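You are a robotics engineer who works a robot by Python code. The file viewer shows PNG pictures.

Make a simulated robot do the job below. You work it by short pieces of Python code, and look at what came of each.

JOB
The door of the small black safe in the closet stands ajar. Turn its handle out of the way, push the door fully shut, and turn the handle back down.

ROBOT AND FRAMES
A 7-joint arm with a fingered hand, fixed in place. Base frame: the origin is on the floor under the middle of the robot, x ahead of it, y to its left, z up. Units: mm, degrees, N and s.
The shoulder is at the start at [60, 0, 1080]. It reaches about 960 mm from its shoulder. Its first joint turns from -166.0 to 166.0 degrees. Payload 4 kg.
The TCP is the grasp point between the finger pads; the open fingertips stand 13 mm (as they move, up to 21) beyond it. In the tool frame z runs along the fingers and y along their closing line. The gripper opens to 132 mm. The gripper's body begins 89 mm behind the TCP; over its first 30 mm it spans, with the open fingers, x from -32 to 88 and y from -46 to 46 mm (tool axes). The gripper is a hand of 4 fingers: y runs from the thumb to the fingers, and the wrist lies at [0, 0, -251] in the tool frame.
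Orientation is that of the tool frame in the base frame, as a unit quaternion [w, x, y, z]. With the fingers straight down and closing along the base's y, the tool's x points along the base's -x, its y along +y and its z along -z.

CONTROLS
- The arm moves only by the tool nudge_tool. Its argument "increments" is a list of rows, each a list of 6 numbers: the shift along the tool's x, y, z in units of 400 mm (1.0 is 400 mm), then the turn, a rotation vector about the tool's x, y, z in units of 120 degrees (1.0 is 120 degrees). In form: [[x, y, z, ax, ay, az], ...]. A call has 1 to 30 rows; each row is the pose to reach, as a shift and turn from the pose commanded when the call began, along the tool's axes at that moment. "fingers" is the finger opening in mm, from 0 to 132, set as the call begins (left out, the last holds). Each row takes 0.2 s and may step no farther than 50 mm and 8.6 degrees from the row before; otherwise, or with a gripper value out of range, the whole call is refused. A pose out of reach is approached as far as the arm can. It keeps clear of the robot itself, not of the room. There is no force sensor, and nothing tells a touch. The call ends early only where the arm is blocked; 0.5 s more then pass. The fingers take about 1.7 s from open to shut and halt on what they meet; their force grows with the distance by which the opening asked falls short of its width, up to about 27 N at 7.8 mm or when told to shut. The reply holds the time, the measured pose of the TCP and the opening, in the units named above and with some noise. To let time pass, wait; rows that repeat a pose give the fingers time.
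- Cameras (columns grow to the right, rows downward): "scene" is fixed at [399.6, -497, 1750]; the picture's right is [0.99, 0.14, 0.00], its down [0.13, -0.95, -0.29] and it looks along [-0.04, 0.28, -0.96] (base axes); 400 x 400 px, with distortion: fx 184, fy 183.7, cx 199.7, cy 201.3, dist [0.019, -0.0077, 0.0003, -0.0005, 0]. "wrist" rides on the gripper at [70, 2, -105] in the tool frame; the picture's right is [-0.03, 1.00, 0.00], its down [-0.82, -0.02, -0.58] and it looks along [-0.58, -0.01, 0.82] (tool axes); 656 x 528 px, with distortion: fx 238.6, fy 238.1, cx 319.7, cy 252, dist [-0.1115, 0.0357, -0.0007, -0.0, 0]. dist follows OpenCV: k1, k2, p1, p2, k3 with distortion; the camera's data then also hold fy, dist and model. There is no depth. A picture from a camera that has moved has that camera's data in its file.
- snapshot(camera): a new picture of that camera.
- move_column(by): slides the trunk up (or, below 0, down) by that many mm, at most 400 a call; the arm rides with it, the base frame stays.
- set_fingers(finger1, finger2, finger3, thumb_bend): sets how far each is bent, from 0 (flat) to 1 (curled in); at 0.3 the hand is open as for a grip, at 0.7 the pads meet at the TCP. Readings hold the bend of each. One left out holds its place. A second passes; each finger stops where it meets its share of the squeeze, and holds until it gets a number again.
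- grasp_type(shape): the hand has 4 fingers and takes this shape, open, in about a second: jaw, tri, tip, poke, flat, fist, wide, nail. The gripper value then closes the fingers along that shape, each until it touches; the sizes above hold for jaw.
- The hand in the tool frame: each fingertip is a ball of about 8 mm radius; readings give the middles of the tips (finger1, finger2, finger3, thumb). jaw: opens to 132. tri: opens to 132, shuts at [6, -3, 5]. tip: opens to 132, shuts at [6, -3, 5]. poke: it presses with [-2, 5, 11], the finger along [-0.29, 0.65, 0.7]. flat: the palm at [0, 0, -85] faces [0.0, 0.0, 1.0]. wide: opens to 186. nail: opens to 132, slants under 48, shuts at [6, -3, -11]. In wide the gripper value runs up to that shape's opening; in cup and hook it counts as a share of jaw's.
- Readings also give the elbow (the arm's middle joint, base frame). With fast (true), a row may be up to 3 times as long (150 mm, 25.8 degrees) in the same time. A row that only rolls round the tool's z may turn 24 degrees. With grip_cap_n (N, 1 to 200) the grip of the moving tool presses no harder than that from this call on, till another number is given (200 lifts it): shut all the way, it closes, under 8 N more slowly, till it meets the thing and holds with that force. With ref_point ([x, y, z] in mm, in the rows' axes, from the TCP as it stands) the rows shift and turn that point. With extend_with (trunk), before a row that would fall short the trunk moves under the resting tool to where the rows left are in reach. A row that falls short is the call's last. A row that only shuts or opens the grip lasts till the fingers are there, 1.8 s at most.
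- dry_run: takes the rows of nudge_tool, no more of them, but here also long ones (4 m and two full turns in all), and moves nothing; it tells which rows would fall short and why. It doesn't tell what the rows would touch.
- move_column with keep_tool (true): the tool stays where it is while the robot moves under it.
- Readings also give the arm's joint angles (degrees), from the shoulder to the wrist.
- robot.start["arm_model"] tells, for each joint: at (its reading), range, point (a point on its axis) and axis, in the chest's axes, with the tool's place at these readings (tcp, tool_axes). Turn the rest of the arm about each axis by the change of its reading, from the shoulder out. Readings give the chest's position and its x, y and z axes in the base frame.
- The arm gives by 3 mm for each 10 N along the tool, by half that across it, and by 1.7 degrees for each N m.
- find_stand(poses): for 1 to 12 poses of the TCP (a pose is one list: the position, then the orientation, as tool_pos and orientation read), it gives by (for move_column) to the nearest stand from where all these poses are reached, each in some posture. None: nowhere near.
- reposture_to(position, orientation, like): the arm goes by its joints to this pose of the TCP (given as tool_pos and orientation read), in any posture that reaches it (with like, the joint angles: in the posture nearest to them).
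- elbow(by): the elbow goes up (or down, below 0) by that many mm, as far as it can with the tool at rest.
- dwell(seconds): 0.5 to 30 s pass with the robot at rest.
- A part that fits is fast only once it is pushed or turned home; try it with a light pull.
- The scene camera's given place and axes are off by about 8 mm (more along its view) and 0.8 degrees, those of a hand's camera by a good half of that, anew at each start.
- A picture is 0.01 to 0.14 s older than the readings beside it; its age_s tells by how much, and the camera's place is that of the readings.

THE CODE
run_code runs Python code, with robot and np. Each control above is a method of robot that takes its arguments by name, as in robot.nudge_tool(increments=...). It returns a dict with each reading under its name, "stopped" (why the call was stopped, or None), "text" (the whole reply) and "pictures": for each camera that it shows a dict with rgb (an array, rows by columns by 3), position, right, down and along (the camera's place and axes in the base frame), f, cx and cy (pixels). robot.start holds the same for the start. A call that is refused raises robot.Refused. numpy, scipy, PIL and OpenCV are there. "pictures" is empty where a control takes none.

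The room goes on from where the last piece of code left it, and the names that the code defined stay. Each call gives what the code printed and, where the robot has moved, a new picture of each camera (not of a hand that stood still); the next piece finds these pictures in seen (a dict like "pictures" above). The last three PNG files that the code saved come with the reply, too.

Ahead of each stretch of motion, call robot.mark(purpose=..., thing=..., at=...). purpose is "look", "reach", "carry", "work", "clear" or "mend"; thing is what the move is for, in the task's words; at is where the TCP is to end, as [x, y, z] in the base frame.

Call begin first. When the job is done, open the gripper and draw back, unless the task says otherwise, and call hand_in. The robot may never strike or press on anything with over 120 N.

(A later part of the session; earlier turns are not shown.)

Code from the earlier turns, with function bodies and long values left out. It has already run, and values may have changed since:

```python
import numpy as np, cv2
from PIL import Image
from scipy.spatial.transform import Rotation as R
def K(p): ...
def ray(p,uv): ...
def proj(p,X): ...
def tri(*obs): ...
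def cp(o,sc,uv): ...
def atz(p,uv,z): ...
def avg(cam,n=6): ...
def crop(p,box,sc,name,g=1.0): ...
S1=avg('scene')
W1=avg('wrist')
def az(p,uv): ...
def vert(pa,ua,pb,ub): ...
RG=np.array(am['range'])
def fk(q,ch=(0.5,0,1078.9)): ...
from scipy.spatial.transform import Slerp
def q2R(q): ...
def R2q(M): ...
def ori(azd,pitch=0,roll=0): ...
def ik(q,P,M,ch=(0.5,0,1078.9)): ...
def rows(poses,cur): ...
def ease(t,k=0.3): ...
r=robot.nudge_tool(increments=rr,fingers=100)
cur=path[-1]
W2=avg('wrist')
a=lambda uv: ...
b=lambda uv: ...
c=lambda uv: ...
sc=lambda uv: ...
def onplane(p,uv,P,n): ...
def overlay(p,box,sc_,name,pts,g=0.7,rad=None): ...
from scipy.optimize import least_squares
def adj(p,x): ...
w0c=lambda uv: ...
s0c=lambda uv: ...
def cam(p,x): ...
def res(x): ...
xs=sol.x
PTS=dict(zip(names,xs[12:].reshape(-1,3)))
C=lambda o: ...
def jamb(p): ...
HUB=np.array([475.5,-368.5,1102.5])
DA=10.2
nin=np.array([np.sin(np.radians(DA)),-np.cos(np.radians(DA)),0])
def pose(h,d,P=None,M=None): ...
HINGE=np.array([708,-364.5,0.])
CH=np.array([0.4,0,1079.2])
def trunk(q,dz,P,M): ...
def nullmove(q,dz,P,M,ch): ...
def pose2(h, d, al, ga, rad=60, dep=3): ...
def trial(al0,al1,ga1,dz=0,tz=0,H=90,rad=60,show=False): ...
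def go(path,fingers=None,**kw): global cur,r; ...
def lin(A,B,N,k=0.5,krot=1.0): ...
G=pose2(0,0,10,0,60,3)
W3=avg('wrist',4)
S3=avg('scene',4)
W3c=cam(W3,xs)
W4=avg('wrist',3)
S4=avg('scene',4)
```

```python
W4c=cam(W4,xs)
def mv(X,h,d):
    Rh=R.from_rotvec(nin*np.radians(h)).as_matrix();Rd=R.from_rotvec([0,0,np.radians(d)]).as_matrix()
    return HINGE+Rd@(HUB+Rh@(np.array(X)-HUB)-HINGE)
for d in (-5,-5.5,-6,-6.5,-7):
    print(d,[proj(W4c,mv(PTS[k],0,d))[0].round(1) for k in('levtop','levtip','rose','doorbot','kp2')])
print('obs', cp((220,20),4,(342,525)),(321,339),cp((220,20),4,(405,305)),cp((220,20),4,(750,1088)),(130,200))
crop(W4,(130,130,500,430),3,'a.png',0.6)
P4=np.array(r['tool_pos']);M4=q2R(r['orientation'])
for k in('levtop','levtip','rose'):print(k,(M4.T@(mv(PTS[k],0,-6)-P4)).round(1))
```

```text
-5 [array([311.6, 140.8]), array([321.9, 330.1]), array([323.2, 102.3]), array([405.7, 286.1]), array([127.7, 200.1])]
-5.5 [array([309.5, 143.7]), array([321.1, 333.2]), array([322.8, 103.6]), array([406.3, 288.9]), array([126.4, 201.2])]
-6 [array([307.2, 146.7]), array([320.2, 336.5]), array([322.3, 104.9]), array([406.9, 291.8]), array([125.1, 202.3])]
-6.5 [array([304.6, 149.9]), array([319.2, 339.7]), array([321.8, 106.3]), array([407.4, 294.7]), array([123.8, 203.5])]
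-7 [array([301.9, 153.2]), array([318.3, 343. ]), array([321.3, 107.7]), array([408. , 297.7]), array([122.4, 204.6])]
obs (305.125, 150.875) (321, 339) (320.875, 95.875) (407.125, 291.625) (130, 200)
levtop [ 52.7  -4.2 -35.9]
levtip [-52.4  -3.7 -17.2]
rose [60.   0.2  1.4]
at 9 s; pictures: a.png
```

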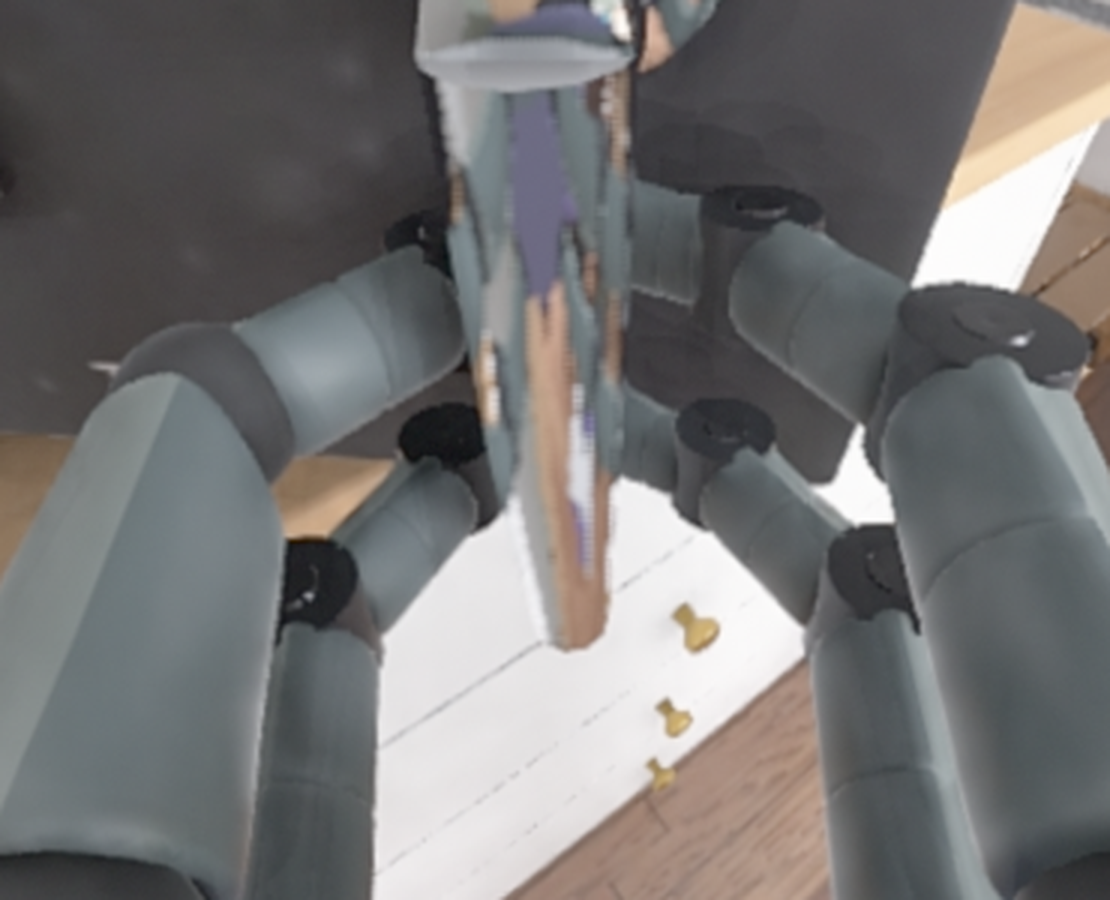

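```python
def turnpose(h):
    t=min(h/80,1);return pose2(h,-6.2*(1-t),10-3*t,6.2*(1-t),56+2*t,26.5)
p,m=turnpose(0);print(cur[1].T@(p-cur[0]),np.degrees(R.from_matrix(cur[1].T@m).as_rotvec()))
for h in (20,45,70,90):
    p,m=turnpose(h);print(h,p.round(),round(jamb(p-251*m[:,2])))
robot.mark(purpose='work',thing='handle of the safe',at=turnpose(20)[0].round().tolist())
go([turnpose(h) for h in (3,8,14,20)])
W5=avg('wrist',3);S5=avg('scene',6)
overlay(cam(W5,xs),(180,20,500,380),3,'a.png',[mv(PTS[k],20,-4.65) for k in('levtop','levtip','rose')],0.6,8)
overlay(cam(S5,xs),(200,170,280,260),12,'b.png',[],0.7)
```

```text
[-0.32760219 -5.36395291 -1.3930063 ] [ 3.17791195e-16 -8.23668320e-15 -6.68059276e-15]
20 [ 501. -373. 1046.] 82
45 [ 523. -378. 1060.] 77
70 [ 537. -382. 1082.] 75
90 [ 540. -384. 1102.] 75
stopped None pos [ 491.5 -374.1 1046.3] err(tool) [ 3.3  9.  -1.5] rot err [-0.3  0.  -0.9] w 0.3 [[17.3, 4.5, 4.5], [-18.6, 10.4, 5.6], [-18.0, 3.1, 1.1], [18.0, -4.0, 4.4]] [50.1, 40.4, 38.2, 123.1, -124.7, 89.9, -102.8]
at 10 s; pictures: scene, wrist, a.png, b.png
```

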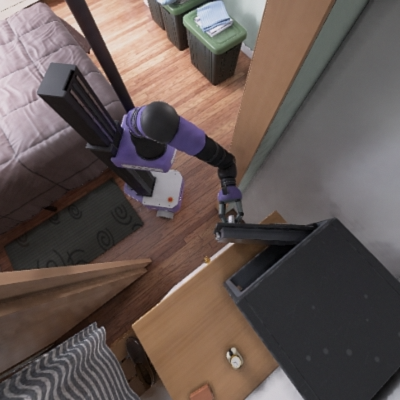

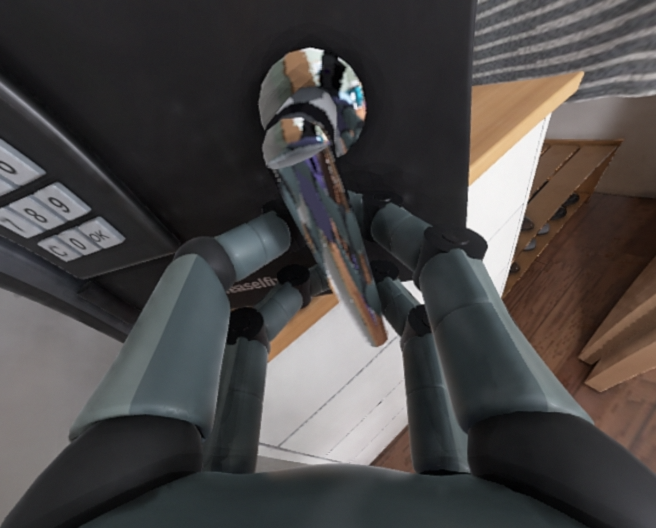

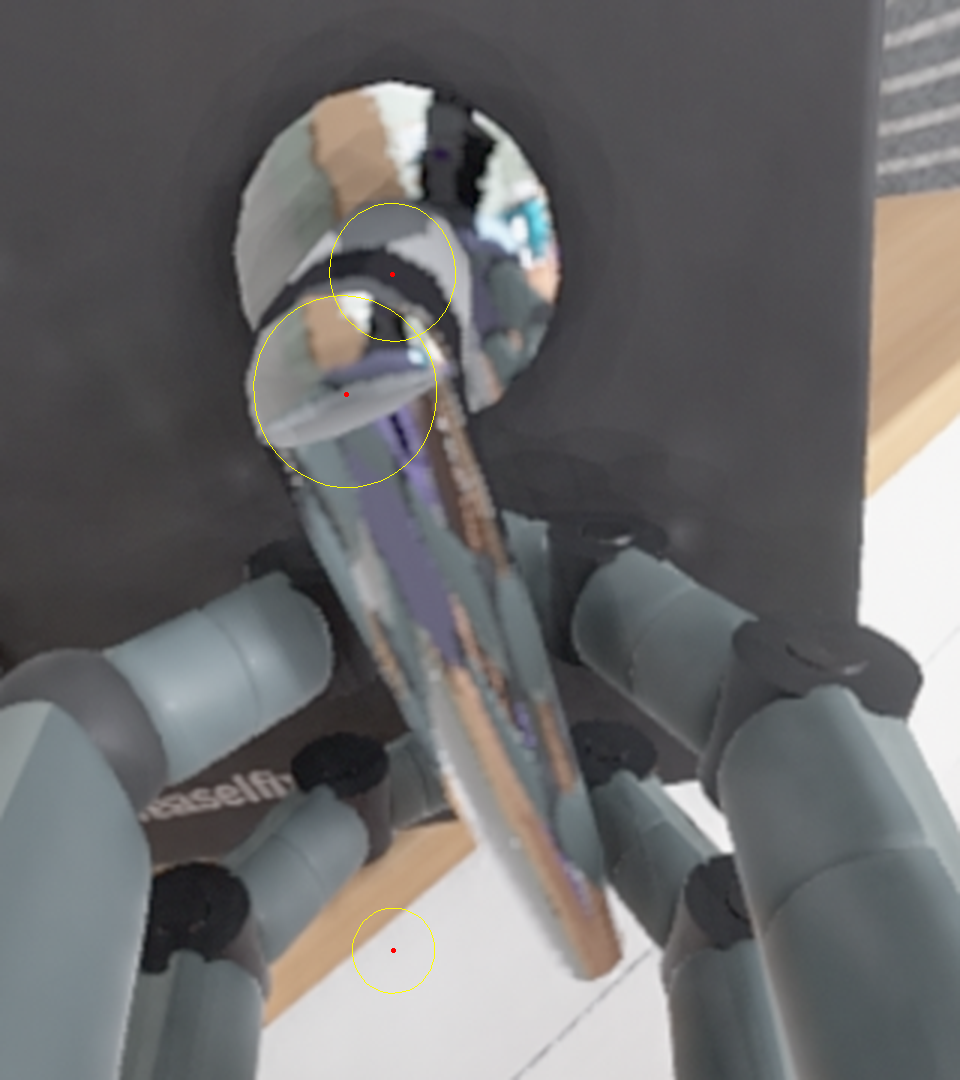

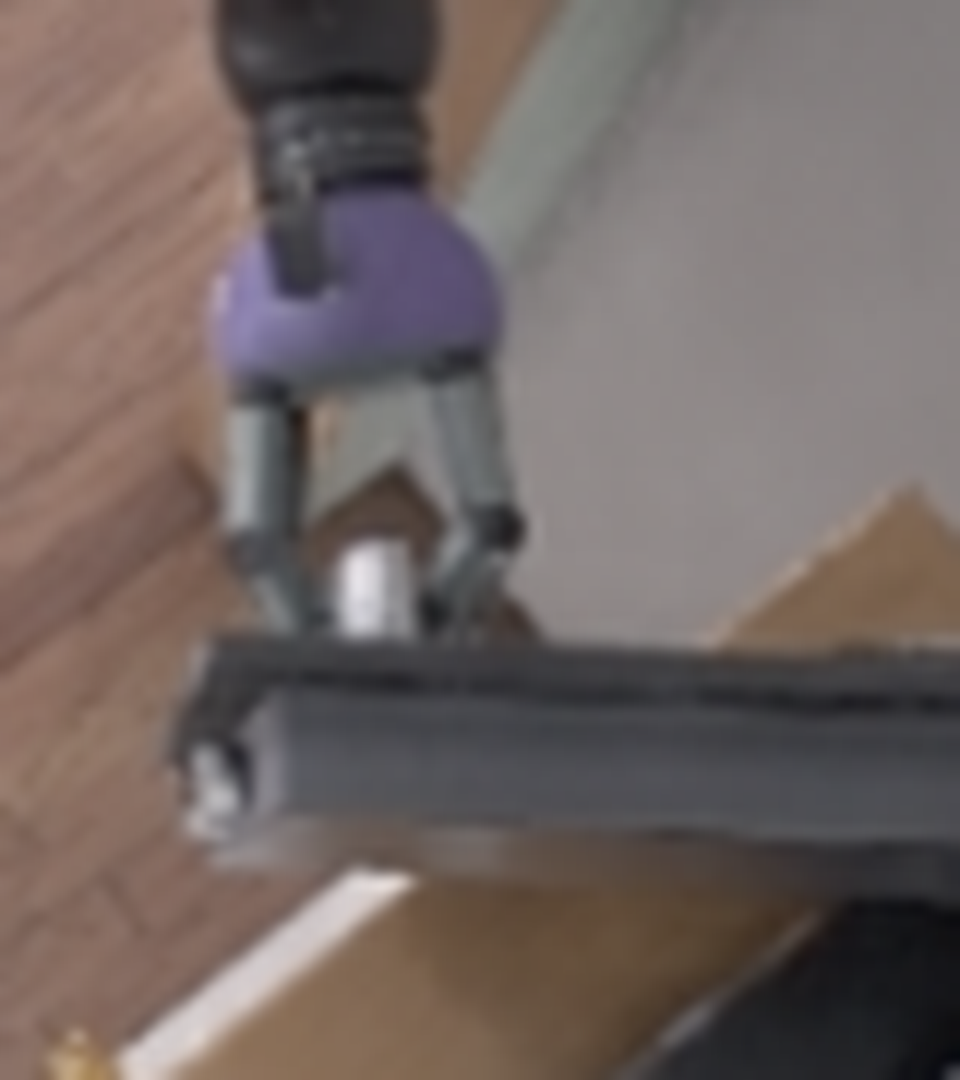

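```python
def fit(Wp,obs,x0=(0,-5)):
    Wc=cam(Wp,xs)
    f=lambda x:np.concatenate([proj(Wc,mv(PTS[k],x[0] if k=='levtip' else 0,x[1]))[0]-uv for k,uv in obs.items()])
    s_=least_squares(f,x0);return s_.x.round(1),s_.fun.round(1)
print(fit(W5,{'levtop':cp((180,20),3,(350,408)),'levtip':cp((180,20),3,(592,950))}))
print(fit(W4,{'levtop':(305.1,150.9),'levtip':(321,339)}))
q5_=np.array(r['joint angles'])
def run(seq,q,ch=CH,show=True):
    lo=[]
    for p,m in seq:
        q=ik(q,p,m,ch);lo.append(q.copy())
        if show:print(p.round(),(p-251*m[:,2]).round(),round(jamb(p-251*m[:,2])),q.round())
    lo=np.array(lo);return np.minimum(lo-RG[:,0],RG[:,1]-lo).min(0).round()
for al,ga in((10,0),(0,0),(10,-15),(0,-15)):
    print(al,ga)
    print(run([pose2(h,d,al,ga,58,26.5) for h,d in [(0,-3),(-30,0),(-60,0),(-90,0),(-90,12),(-90,24),(-90,35),(-60,35),(-30,35),(0,35)]],q5_))
```

```text
(array([-0.4, -5. ]), array([-2.8, -2.3,  0. ,  0.3]))
(array([-0.5, -6.5]), array([-0.4, -1.1, -0.1,  0.8]))
10 0
[ 479. -382. 1040.] [ 448. -137. 1083.] 84 [  48.   39.   36.  121. -118.   88. -122.]
[ 449. -400. 1048.] [ 427. -153. 1086.] 110 [  48.   36.   30.  124. -118.   85. -150.]
[ 427. -404. 1071.] [ 420. -154. 1093.] 116 [  44.   33.   26.  125. -115.   87. -178.]
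[ 419. -405. 1102.] [ 418. -154. 1102.] 118 [  41.   31.   21.  125. -115.   89. -208.]
[ 433. -465. 1102.] [ 380. -219. 1102.] 189 [  49.   30.   17.  126. -135.   77. -204.]
[ 460. -519. 1103.] [ 357. -291. 1103.] 255 [  56.   32.   14.  120. -156.   66. -198.]
[ 494. -564. 1102.] [ 350. -359. 1102.] 312 [  62.   37.   14.  111. -175.   57. -191.]
[ 500. -558. 1071.] [ 351. -357. 1093.] 309 [  69.   39.   23.  111. -175.   54. -168.]
[ 516. -542. 1048.] [ 356. -352. 1086.] 302 [  76.   43.   34.  111. -176.   51. -145.]
[ 538. -520. 1040.] [ 363. -345. 1083.] 293 [  82.   48.   45.  111. -177.   49. -124.]
[ 82.  70. 102.  21. -13.  26. -36.]
0 0
[ 479. -383. 1044.] [ 447. -134. 1044.] 82 [  44.   44.   31.  121. -124.   98. -117.]
[ 452. -400. 1052.] [ 407. -153. 1052.] 125 [  45.   39.   25.  127. -128.   92. -142.]
[ 431. -403. 1074.] [ 386. -156. 1074.] 143 [  42.   33.   20.  131. -127.   88. -171.]
[ 423. -405. 1102.] [ 379. -158. 1102.] 149 [  40.   27.   15.  132. -126.   82. -202.]
[ 438. -463. 1102.] [ 343. -231. 1102.] 225 [  48.   27.   11.  130. -150.   72. -196.]
[ 464. -517. 1103.] [ 323. -310. 1103.] 293 [  57.   31.    8.  122. -173.   63. -187.]
[ 498. -561. 1102.] [ 320. -384. 1102.] 350 [  63.   36.    9.  110. -193.   56. -178.]
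[ 503. -555. 1074.] [ 325. -379. 1074.] 342 [  69.   41.   18.  111. -192.   58. -155.]
[ 518. -540. 1052.] [ 340. -364. 1052.] 321 [  73.   45.   27.  111. -190.   61. -135.]
[ 539. -520. 1044.] [ 361. -343. 1044.] 292 [  78.   50.   38.  112. -186.   62. -115.]
[ 86.  68. 109.  15. -29.  17. -30.]
10 -15
[ 472. -382. 1040.] [ 506. -137. 1083.] 42 [  43.   44.   35.  110. -105.   96. -125.]
[ 443. -400. 1052.] [ 477. -151. 1057.] 72 [  42.   44.   28.  114. -110.   99. -148.]
[ 423. -404. 1077.] [ 450. -156. 1043.] 96 [  39.   42.   21.  119. -114.  103. -172.]
[ 418. -404. 1109.] [ 419. -162. 1045.] 122 [  36.   39.   14.  124. -121.  104. -198.]
[ 433. -464. 1109.] [ 383. -226. 1045.] 192 [  42.   38.    9.  124. -141.   95. -193.]
[ 460. -519. 1109.] [ 361. -297. 1045.] 256 [  48.   40.    4.  118. -160.   86. -188.]
[ 494. -563. 1109.] [ 355. -364. 1045.] 313 [  53.   44.    2.  109. -176.   77. -181.]
[ 497. -560. 1077.] [ 377. -342. 1043.] 282 [  57.   44.   13.  109. -168.   73. -162.]
[ 512. -545. 1052.] [ 397. -322. 1057.] 255 [  61.   44.   23.  110. -161.   67. -143.]
[ 533. -524. 1040.] [ 409. -310. 1083.] 238 [  67.   44.   34.  110. -155.   58. -124.]
[ 97.  74. 112.  23. -12.  11. -26.]
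0 -15
[ 472. -383. 1044.] [ 506. -134. 1044.] 39 [  40.   48.   31.  109. -110.  104. -121.]
[ 446. -400. 1056.] [ 458. -151. 1023.] 86 [  39.   46.   23.  117. -117.  105. -143.]
[ 427. -403. 1079.] [ 416. -159. 1023.] 122 [  37.   42.   15.  125. -124.  104. -167.]
[ 423. -404. 1109.] [ 380. -165. 1044.] 153 [  34.   36.    8.  131. -131.  100. -194.]
[ 437. -462. 1109.] [ 346. -238. 1044.] 227 [  41.   37.    2.  129. -153.   92. -188.]
[ 464. -516. 1109.] [ 327. -316. 1044.] 294 [  48.   39.   -3.  120. -174.   85. -181.]
[ 497. -560. 1109.] [ 325. -389. 1044.] 351 [  52.   44.   -4.  108. -190.   78. -172.]
[ 500. -557. 1079.] [ 351. -363. 1023.] 314 [  56.   46.    6.  109. -180.   78. -154.]
[ 513. -544. 1056.] [ 381. -333. 1023.] 272 [  60.   48.   17.  110. -172.   76. -135.]
[ 533. -524. 1044.] [ 407. -307. 1044.] 236 [  64.   47.   29.  110. -164.   70. -117.]
[100.  70. 116.  16. -26.  10. -22.]
at 10 s; pictures: none, as the robot has not moved
```

```python
def rodtool(h,d,P,M):
    A=M.T@(mv(HUB,h,d)-P);B=M.T@(mv(HUB+[0,0,-107],h,d)-P)
    return A,B,[ (A+(B-A)*(x-A[0])/(B[0]-A[0])).round(1) for x in (18,-18)]
P5=np.array(r['tool_pos']);M5=q2R(r['orientation'])
print(rodtool(0,-5.1,P5,M5));print(rodtool(0,-6.4,P4,M4))
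# knuckle centres from the wrist picture (they lie in the planes x=+-18 of the tool)
for n,uv,x in [('f1 distal',(760,205),27),('f2 distal',(725,425),-9),('th distal',(425,235),27),('f3 distal',(442,430),-9),('f1 mid',(995,322),29),('f3 mid',(315,575),-7),('f2 mid',(870,565),-7)]:
    o,d=ray(W4c,cp((130,130),3,uv));o=M4.T@(o-P4);d=M4.T@d
    print(n,(o+d*(x-o[0])/d[0]).round(1))
```

```text
(array([ 52.26436609,  -8.35436031, -35.86307026]), array([-48.02109238,  26.45618305, -22.44469142]), [array([ 18. ,   3.5, -31.3]), array([-18. ,  16. , -26.5])])
(array([ 52.48560299,  -4.63565995, -37.38744482]), array([-52.88684563,  -4.21512893, -18.80061548]), [array([ 18. ,  -4.5, -31.3]), array([-18. ,  -4.4, -25. ])])
f1 distal [27.  23.7 -9. ]
f2 distal [ -9.   21.9 -11.8]
th distal [ 27.  -20.  -15.6]
f3 distal [ -9.  -23.3 -11.2]
f1 mid [ 29.   38.9 -42.3]
f3 mid [ -7.  -35.1 -41.5]
f2 mid [ -7.   34.8 -42. ]
at 10 s; pictures: none, as the robot has not moved
```

```python
ER=np.array([-np.cos(np.radians(DA)),-np.sin(np.radians(DA)),0]);ZZ=np.array([0,0,1.])
def hand(rho,al,ga):
    return R.from_rotvec(-nin*np.radians(rho)).as_matrix()@ori(DA-90+ga,al)
def door(p,m,d):
    Rd=R.from_rotvec([0,0,np.radians(d)]).as_matrix();return HINGE+Rd@(p-HINGE),Rd@m
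def tpose(th,rho,d,al=10,ga=0,rc=45,c=29,off=18,dep=30):
    t_=np.radians(th);l=np.sin(t_)*ER-np.cos(t_)*ZZ;tn=np.cos(t_)*ER+np.sin(t_)*ZZ
    m=hand(rho,al,ga);p=HUB+rc*l-off*tn-m@np.array([18,-c,-dep])
    return door(p,m,d)
seq=[]
for th in np.arange(-12,67,6):
    rho=min(th,36)+max(0,th-36)*0.33
    off=18+ (11 if th<-6 else 6 if th<0 else 0)
    seq.append(tpose(th,rho,-5,rc=42+max(0,th)*0.05,off=off))
print(cur[0].round())
print(run(seq,q5_))
rr=np.array(rows(seq,cur));print(np.linalg.norm(np.diff(np.vstack([np.zeros(6),rr]),axis=0)[:,:3],axis=1).max()*400,np.linalg.norm(np.diff(np.vstack([np.zeros(6),rr]),axis=0)[:,3:],axis=1)*120)
print(robot.dry_run(increments=rows(seq,cur))['text'])
print(rodtool(-66,-5,*seq[-1]))
```

```text
[ 501. -373. 1046.]
[ 492. -373. 1039.] [ 460. -128. 1082.] 69 [  48.   41.   38.  119. -118.   90. -111.]
[ 480. -374. 1037.] [ 453. -129. 1081.] 74 [  48.   40.   37.  121. -117.   90. -116.]
[ 467. -376. 1038.] [ 445. -129. 1081.] 81 [  48.   39.   36.  122. -116.   90. -121.]
[ 461. -376. 1039.] [ 443. -130. 1082.] 83 [  48.   39.   36.  123. -115.   90. -127.]
[ 454. -377. 1041.] [ 441. -130. 1083.] 84 [  47.   38.   35.  123. -114.   90. -132.]
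[ 448. -377. 1043.] [ 439. -130. 1085.] 86 [  47.   38.   34.  123. -113.   90. -138.]
[ 442. -378. 1047.] [ 437. -130. 1086.] 87 [  46.   37.   33.  124. -112.   90. -144.]
[ 436. -378. 1050.] [ 435. -130. 1088.] 89 [  46.   36.   33.  124. -111.   91. -149.]
[ 431. -379. 1055.] [ 434. -130. 1090.] 90 [  46.   36.   32.  124. -110.   91. -155.]
[ 426. -379. 1057.] [ 430. -131. 1092.] 93 [  46.   35.   32.  125. -110.   91. -157.]
[ 421. -380. 1060.] [ 426. -131. 1094.] 96 [  46.   34.   32.  125. -110.   91. -159.]
[ 416. -380. 1064.] [ 423. -131. 1096.] 99 [  46.   34.   31.  126. -110.   91. -161.]
[ 412. -381. 1068.] [ 420. -132. 1099.] 101 [  46.   33.   31.  127. -109.   91. -163.]
[ 408. -381. 1072.] [ 417. -132. 1103.] 104 [  46.   32.   31.  127. -109.   90. -165.]
[116.  77. 109.  20.  46.  24.   7.]
12.816207863482862 [9.47339162 6.00184626 6.00196899 6.00199276 6.00198182 6.00199595
 6.0021004  6.00212084 6.00207736 1.98069528 1.98075691 1.98081083
 1.98065498 1.98082381]
every row is in reach
fingertips at the last pose, as now bent (base frame): [[418.0, -387.0, 1088.0], [388.0, -385.0, 1067.0], [393.0, -380.0, 1063.0], [424.0, -387.0, 1082.0]]
(array([ 65.98657387, -27.66408763, -38.46132769]), array([-32.96994726,   9.10749969, -21.01262309]), [array([ 18. ,  -9.8, -30. ]), array([-18. ,   3.5, -23.7])])
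at 10 s; pictures: scene, wrist
```

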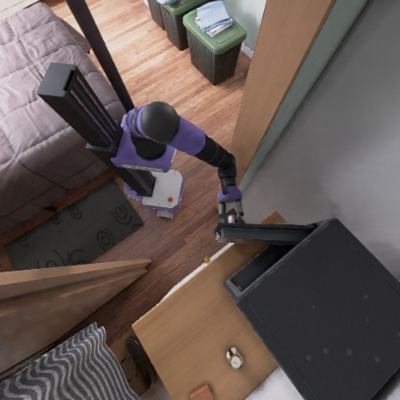

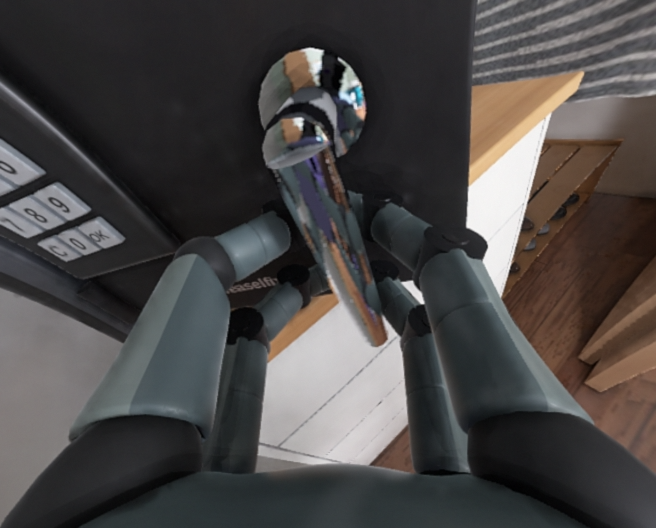

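```python
pth=lin(cur,seq[0],2,0)[:1]+seq[:10]
robot.mark(purpose='work',thing='handle of the safe',at=pth[-1][0].round().tolist())
go(pth)
def look(h,d,box=(180,0,500,380)):
    global Wn,Sn
    Wn=avg('wrist',3);Sn=avg('scene',6)
    overlay(cam(Wn,xs),box,3,'a.png',[mv(PTS[k],h if k=='levtip' else 0,d) for k in('levtop','levtip','rose')],0.6,8)
    overlay(cam(Sn,xs),(190,190,270,300),10,'b.png',[],0.7)
look(-42,-5)
```

```text
stopped stopped in row 11: the arm was blocked; the commanded pose is now the measured one pos [ 467.2 -372.5 1052.1] err(tool) [ 20.8 -36.5  -6.8] rot err [ 1.4 -0.1  9. ] w 0.3 [[17.8, 5.4, 5.2], [-17.8, -15.0, -7.5], [-18.7, -21.2, 7.9], [18.0, -4.0, 4.4]] [42.9, 38.1, 32.5, 118.6, -109.2, 91.3, -151.3]
at 13 s; pictures: scene, wrist, a.png, b.png
```

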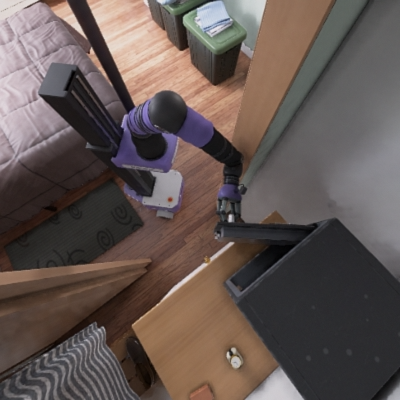

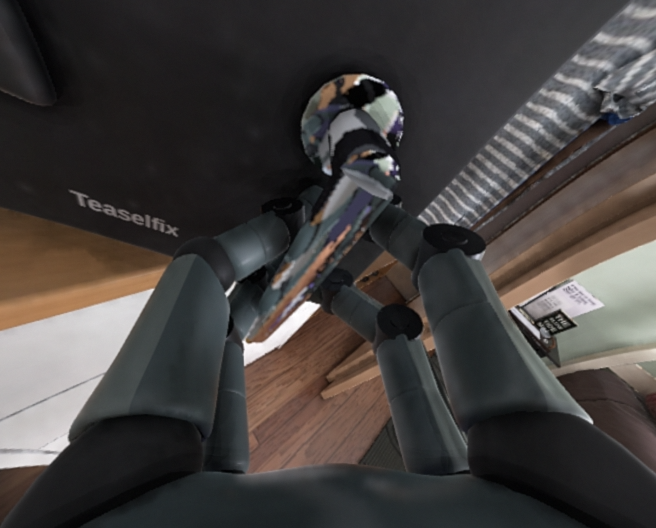

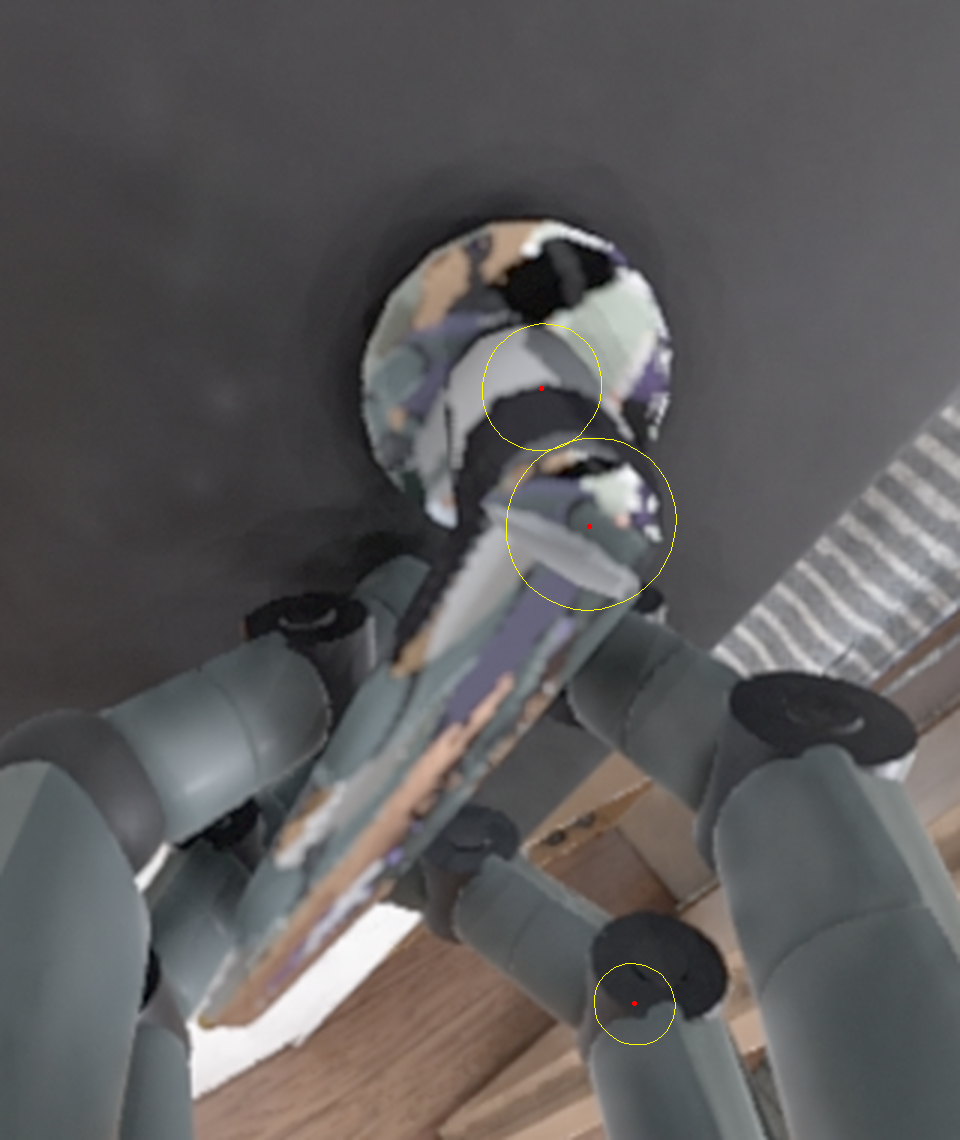

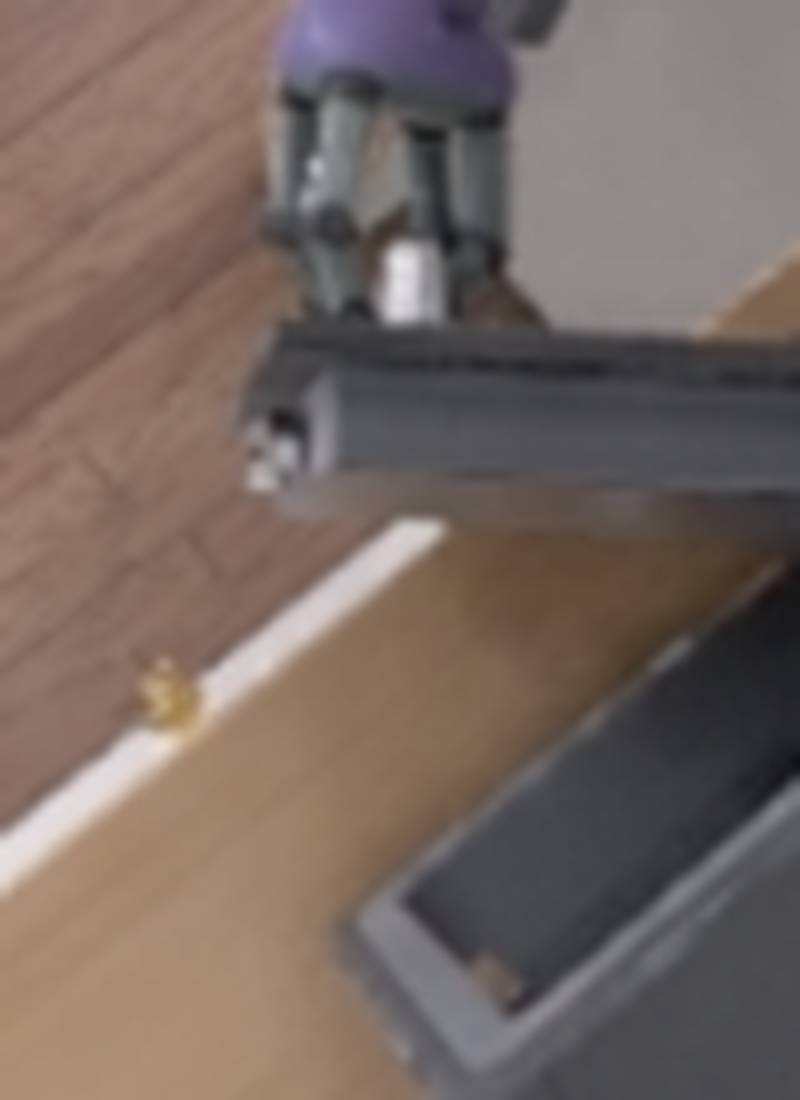

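```python
print(r['text'])
P6=np.array(r['tool_pos']);M6=q2R(r['orientation']);W6=Wn;S6=Sn
cur=(P6,M6)
print(fit(W6,{'levtop':cp((180,0),3,(565,548)),'levtip':cp((180,0),3,(232,1000))}))
print(rodtool(0,-5,P6,M6))
print('roll etc', np.degrees(R.from_matrix(M6@door(P6,hand(0,10,0),-5)[1].T).as_rotvec()))
print('wrist',P6-251*M6[:,2],jamb(P6-251*M6[:,2]))
dif=np.abs(S6['rgb']-S1['rgb']).mean(2)
Image.fromarray((dif*6).clip(0,255).astype(np.uint8)).resize((1000,1000)).save('c.png')
overlay(cam(W6,xs),(0,0,656,528),2,'a.png',[mv(PTS[k],0,-5) for k in('levtop','levtip','rose','doorbot','kp2')],0.6,8)
crop(S6,(110,60,290,270),5,'b.png',0.8)
```

```text
clock: 12.7
tool_pos: [467.2, -372.5, 1052.1]
orientation: [0.562, 0.655, -0.383, 0.33]
gripper_width: 0.3
shape: jaw
bend: [0.72, 0.82, 0.62, 0.7]
fingertips: [[17.8, 5.4, 5.2], [-17.8, -15.0, -7.5], [-18.7, -21.2, 7.9], [18.0, -4.0, 4.4]]
joint angles: [42.9, 38.1, 32.5, 118.6, -109.2, 91.3, -151.3]
elbow: [259.0, -160.2, 1349.9]
joints allow a turn about the tool's z of: [330.0, -20.0]
trunk travel left (down, up): [-525.0, 65.0]
chest position: [1.3, -0.8, 1079.5]
chest axes: [[1.0, -0.0018, -0.0025], [0.0018, 1.0, 0.0007], [0.0025, -0.0007, 1.0]]
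stopped in row 11: the arm was blocked; the commanded pose is now the measured one
(array([ 1.2, -5.9]), array([ 8.6, -2.1, -0.3,  1.1]))
(array([ 44.6116894 ,  14.81732132, -31.5903071 ]), array([-47.66479198, -36.88707806, -15.44391215]), [array([ 18. ,  -0.1, -26.9]), array([-18. , -20.3, -20.6])])
roll etc [-2.62611613 28.77636088 -0.2377488 ]
wrist [ 466.74639975 -124.37464141 1089.97612274] 61.554903888338806
at 13 s; pictures: c.png, a.png, b.png
```

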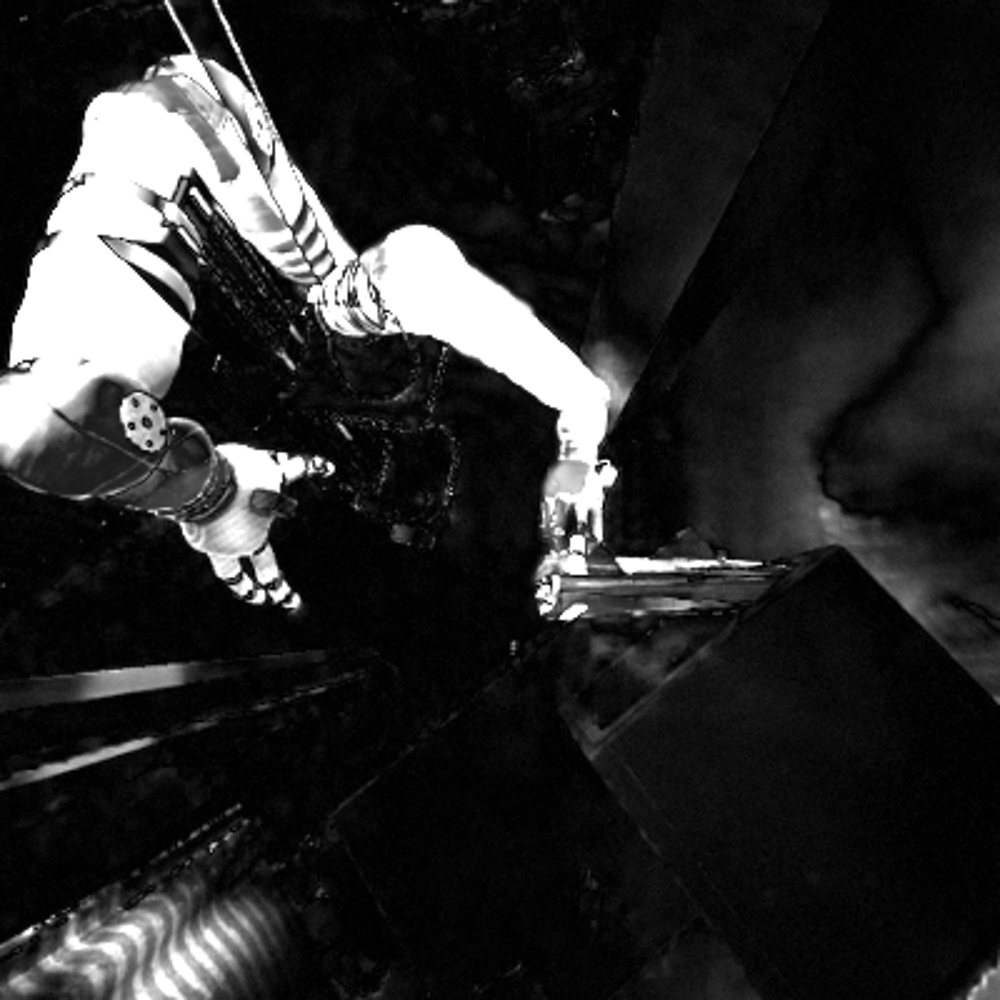

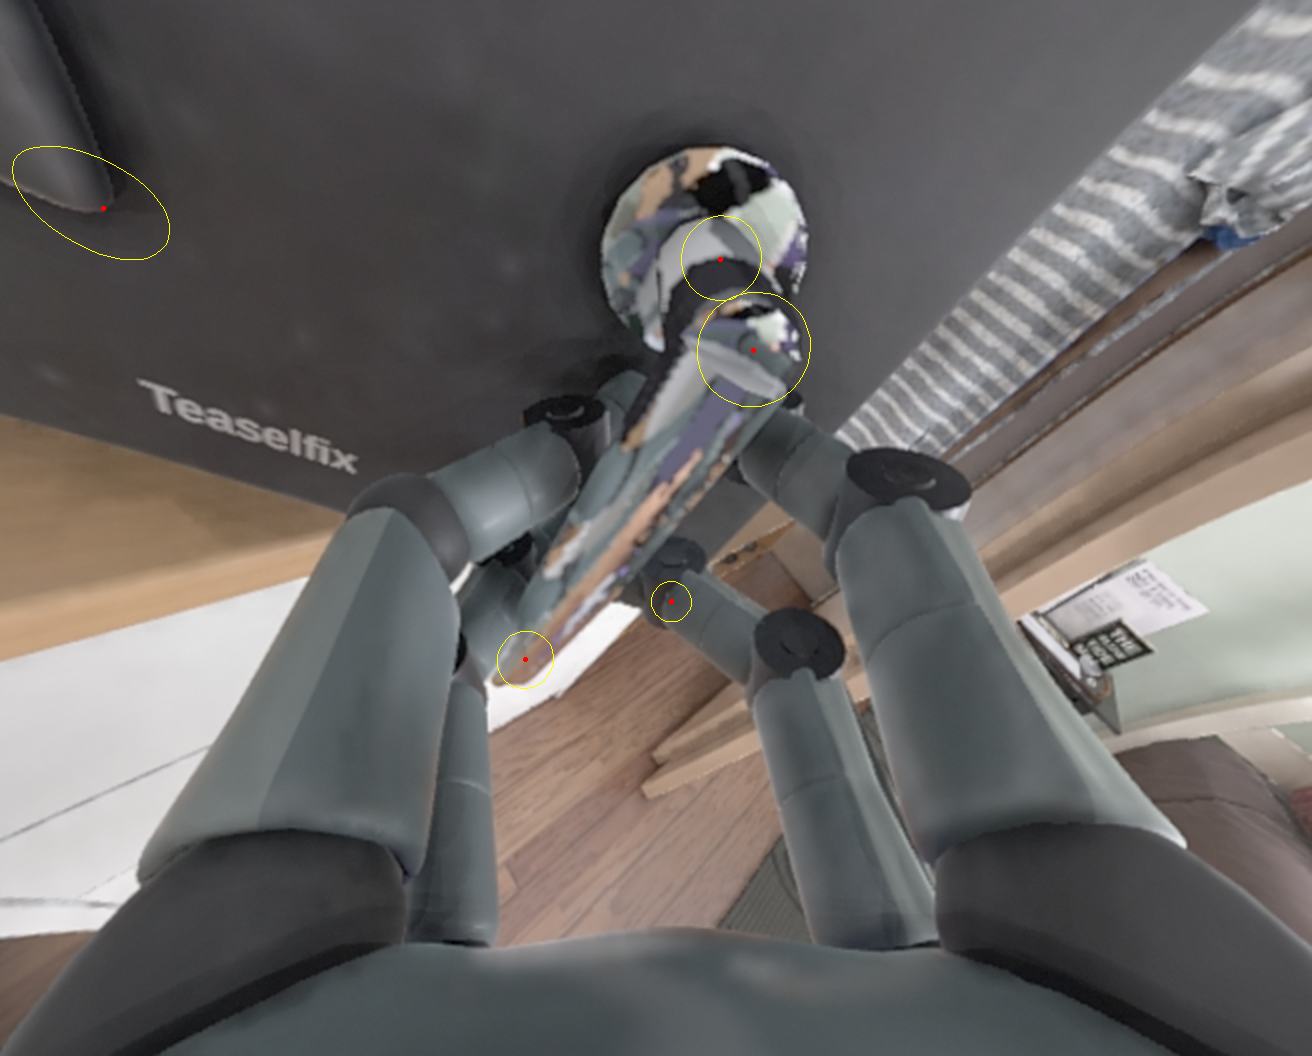

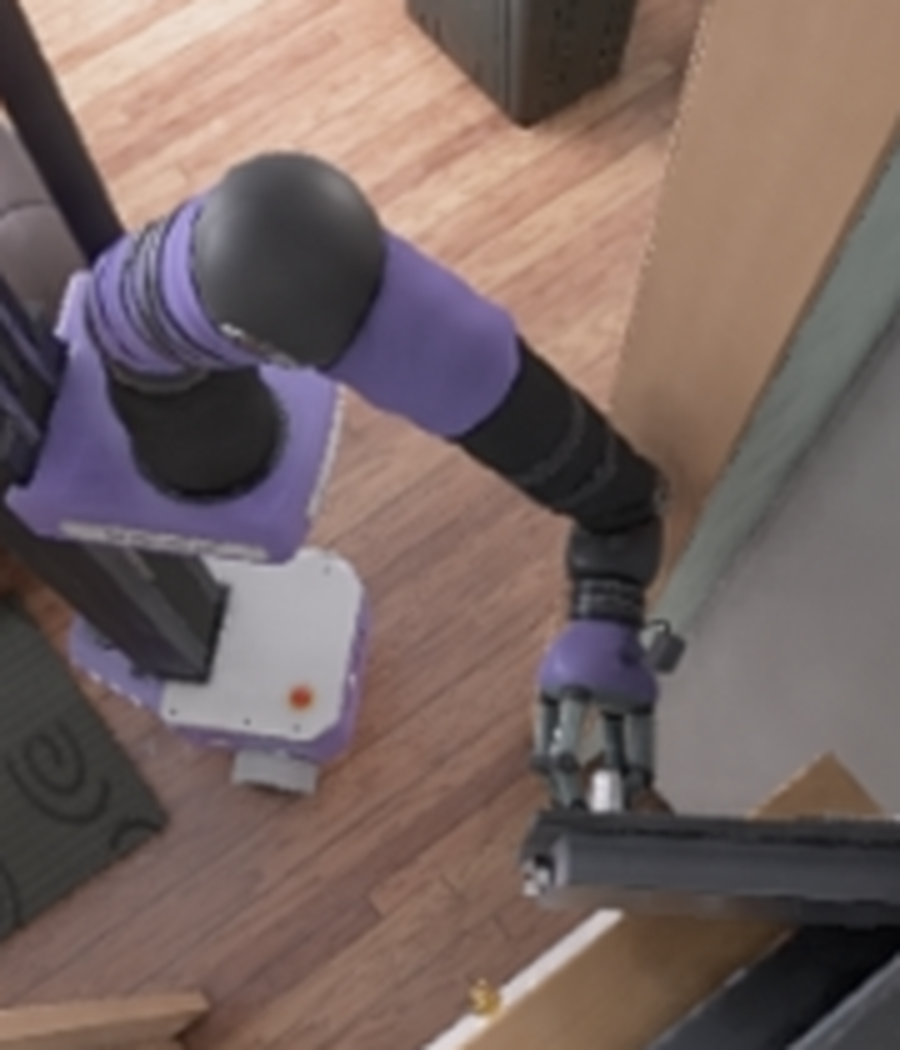

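```python
def rect(Wp,d,off,name=None,sc_=5,box=(-70,70,-130,40)):
    # picture resampled on the plane parallel to the door, off mm in front of the lever's axis
    Wc=cam(Wp,xs);xr=np.arange(box[0],box[1],1/sc_);zr=np.arange(box[3],box[2],-1/sc_)
    X,Z=np.meshgrid(xr,zr);Pw=HUB+X[...,None]*ER+Z[...,None]*ZZ-off*nin
    Rd=R.from_rotvec([0,0,np.radians(d)]).as_matrix();Pw=(Pw.reshape(-1,3)-HINGE)@Rd.T+HINGE
    uv=proj(Wc,Pw).reshape(*X.shape,2).astype(np.float32)
    im=cv2.remap((255*(Wp['rgb']/255)**0.6).astype(np.uint8),uv[...,0],uv[...,1],cv2.INTER_CUBIC)
    im=np.ascontiguousarray(im)
    for xx in (-8,8):cv2.line(im,(int((xx-box[0])*sc_),0),(int((xx-box[0])*sc_),im.shape[0]),(255,0,0),1)
    cv2.line(im,(0,int(box[3]*sc_)),(im.shape[1],int(box[3]*sc_)),(255,0,0),1)
    return im
ims=[rect(W,d,0,sc_=7,box=(-25,25,-120,25)) for W,d in((W3,0),(W4,-6.4),(W5,-5.1),(W6,-5.6))]
Image.fromarray(np.hstack(ims)).save('a.png')
crop(W1,(290,280,360,375),12,'b.png',0.6)
```

```text
at 13 s; pictures: a.png, b.png
```

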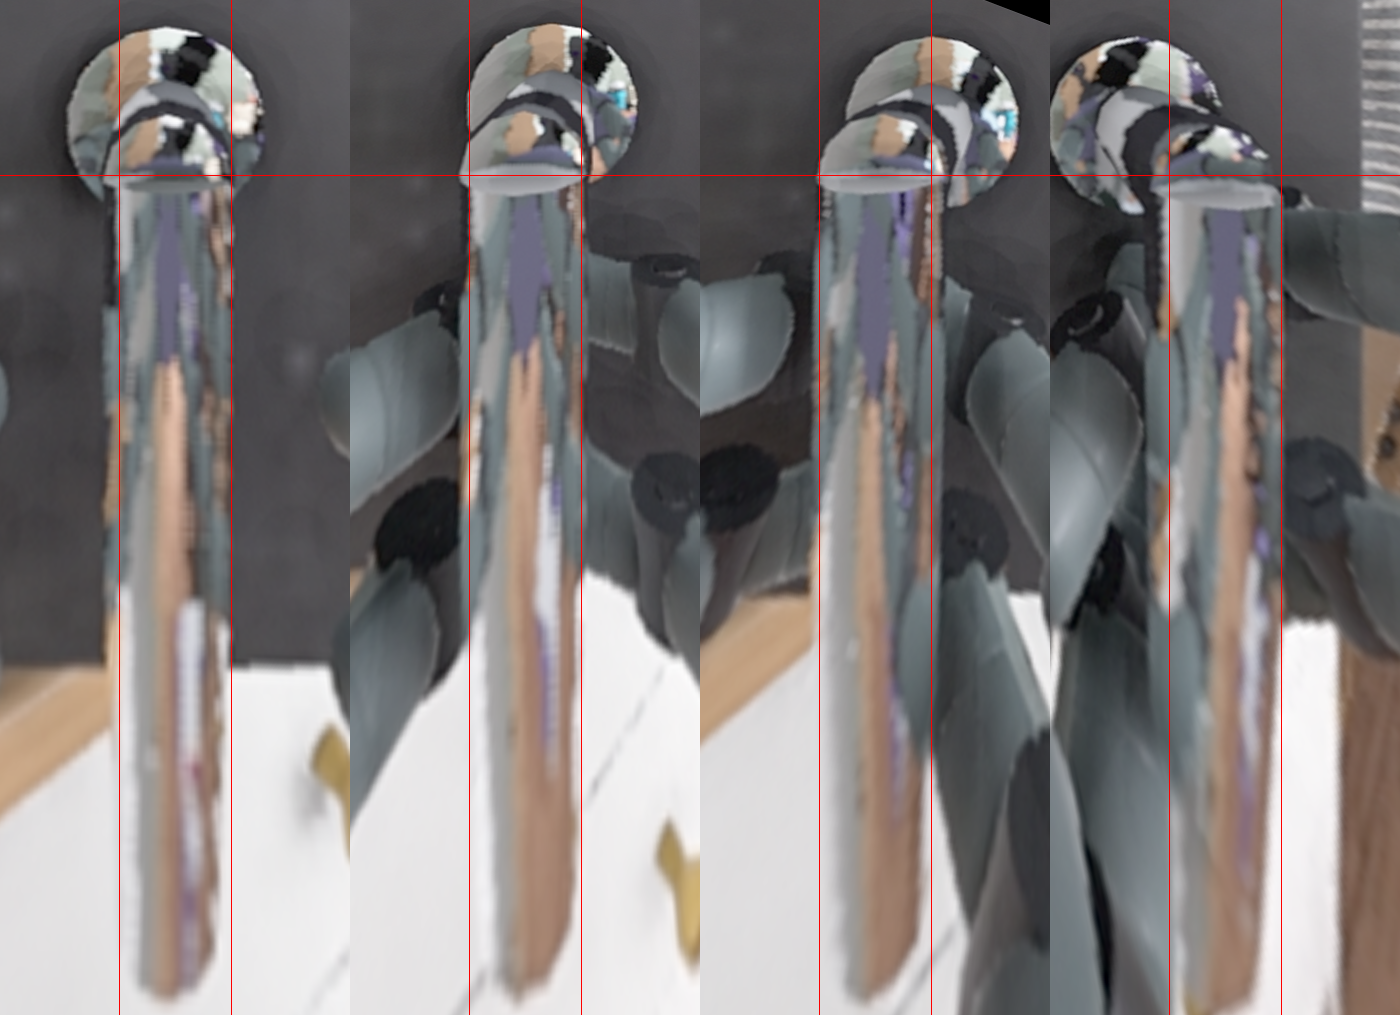

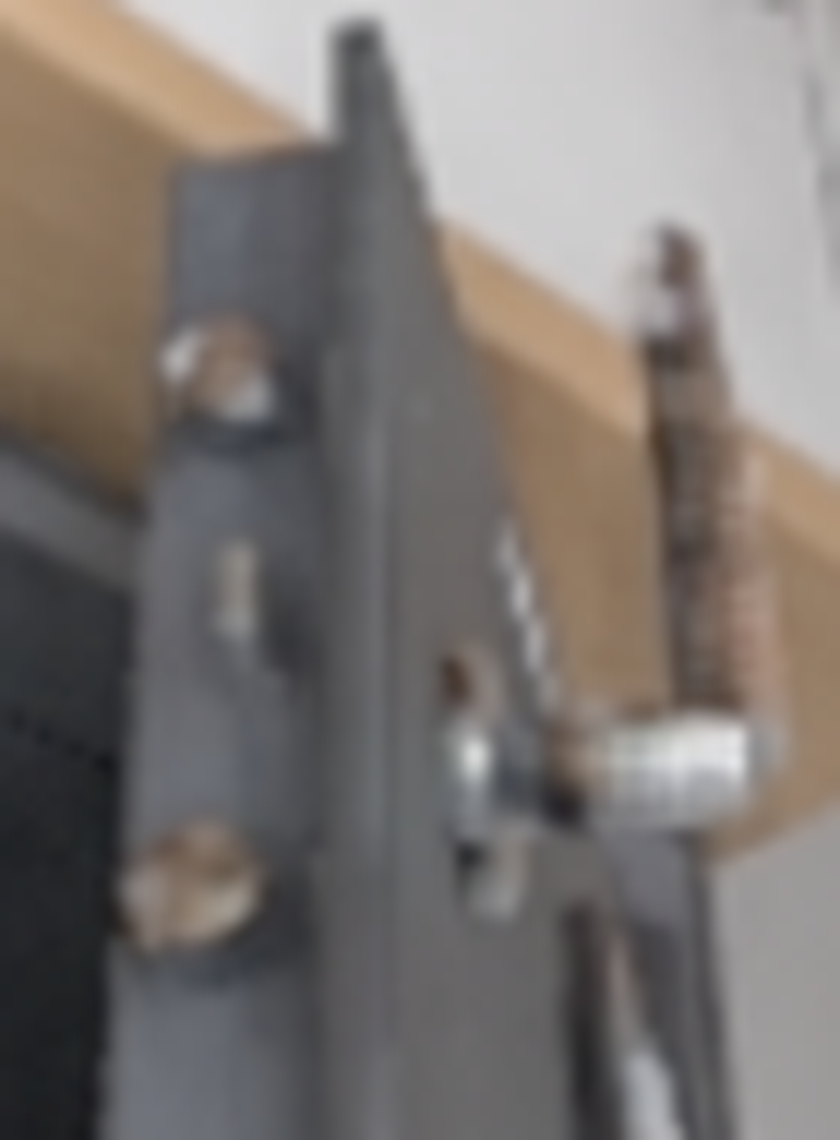

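```python
def toolfromcam(Wp):
    B=np.stack([Wp['right'],Wp['down'],Wp['along']],1)
    M=B@BC.T;return Wp['position']-M@PC,M
Bs=[];Ps=[]
for Wp,P_,M_ in((W4,P4,M4),(W5,P5,M5),(W1,np.array([148.6,-414.2,1260.]),q2R([0,0.0005,1,0]))):
    Bs.append(M_.T@np.stack([Wp['right'],Wp['down'],Wp['along']],1));Ps.append(M_.T@(Wp['position']-P_))
print(np.round(Ps,1))
BC=R.from_matrix(Bs).mean().as_matrix();PC=np.array([69.9,2.2,-105.3])
Wn=avg('wrist',3)
for nm,Wp in(('W2',W2),('W3',W3),('W4',W4),('W5',W5),('W6',W6),('now',Wn)):
    P_,M_=toolfromcam(Wp);w=P_-251*M_[:,2];print(nm,P_.round(1),np.round(R2q(M_),3),'wrist',w.round(),round(jamb(w)))
o=robot.dry_run(increments=[[0,0,0,0,0,0]]);print(o['text'])
print([(P6+M6@np.array(t)).round() for t in r['fingertips']])
Image.fromarray((np.abs(Wn['rgb']-W6['rgb']).mean(2)*5).clip(0,255).astype(np.uint8)).save('a.png')
```

```text
[[  68.3    1.9 -104.1]
 [  69.8    1.8 -105.2]
 [  69.9    2.2 -105.8]]
W2 [ 452.2 -282.5 1066.6] [ 0.379  0.611 -0.412  0.56 ] wrist [ 359.  -50. 1088.] 99
W3 [ 477.8 -371.9 1042.2] [ 0.41   0.588 -0.492  0.494] wrist [ 433. -129. 1086.] 89
W4 [ 477.5 -371.5 1042.5] [ 0.41   0.588 -0.491  0.495] wrist [ 433. -128. 1086.] 89
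W5 [ 492.1 -374.  1046.3] [ 0.321  0.5   -0.559  0.578] wrist [ 437. -131. 1078.] 88
W6 [ 467.1 -372.9 1051.5] [ 0.562  0.655 -0.382  0.33 ] wrist [ 466. -125. 1089.] 62
now [ 467.1 -372.9 1051.5] [ 0.562  0.655 -0.382  0.33 ] wrist [ 466. -125. 1089.] 62
every row is in reach
fingertips at the last pose, as now bent (base frame): [[464.0, -380.0, 1073.0], [464.0, -362.0, 1034.0], [468.0, -377.0, 1029.0], [472.0, -380.0, 1069.0]]
[array([ 471., -380., 1069.]), array([ 472., -362., 1031.]), array([ 477., -376., 1025.]), array([ 479., -379., 1065.])]
at 13 s; pictures: scene, wrist, a.png
```

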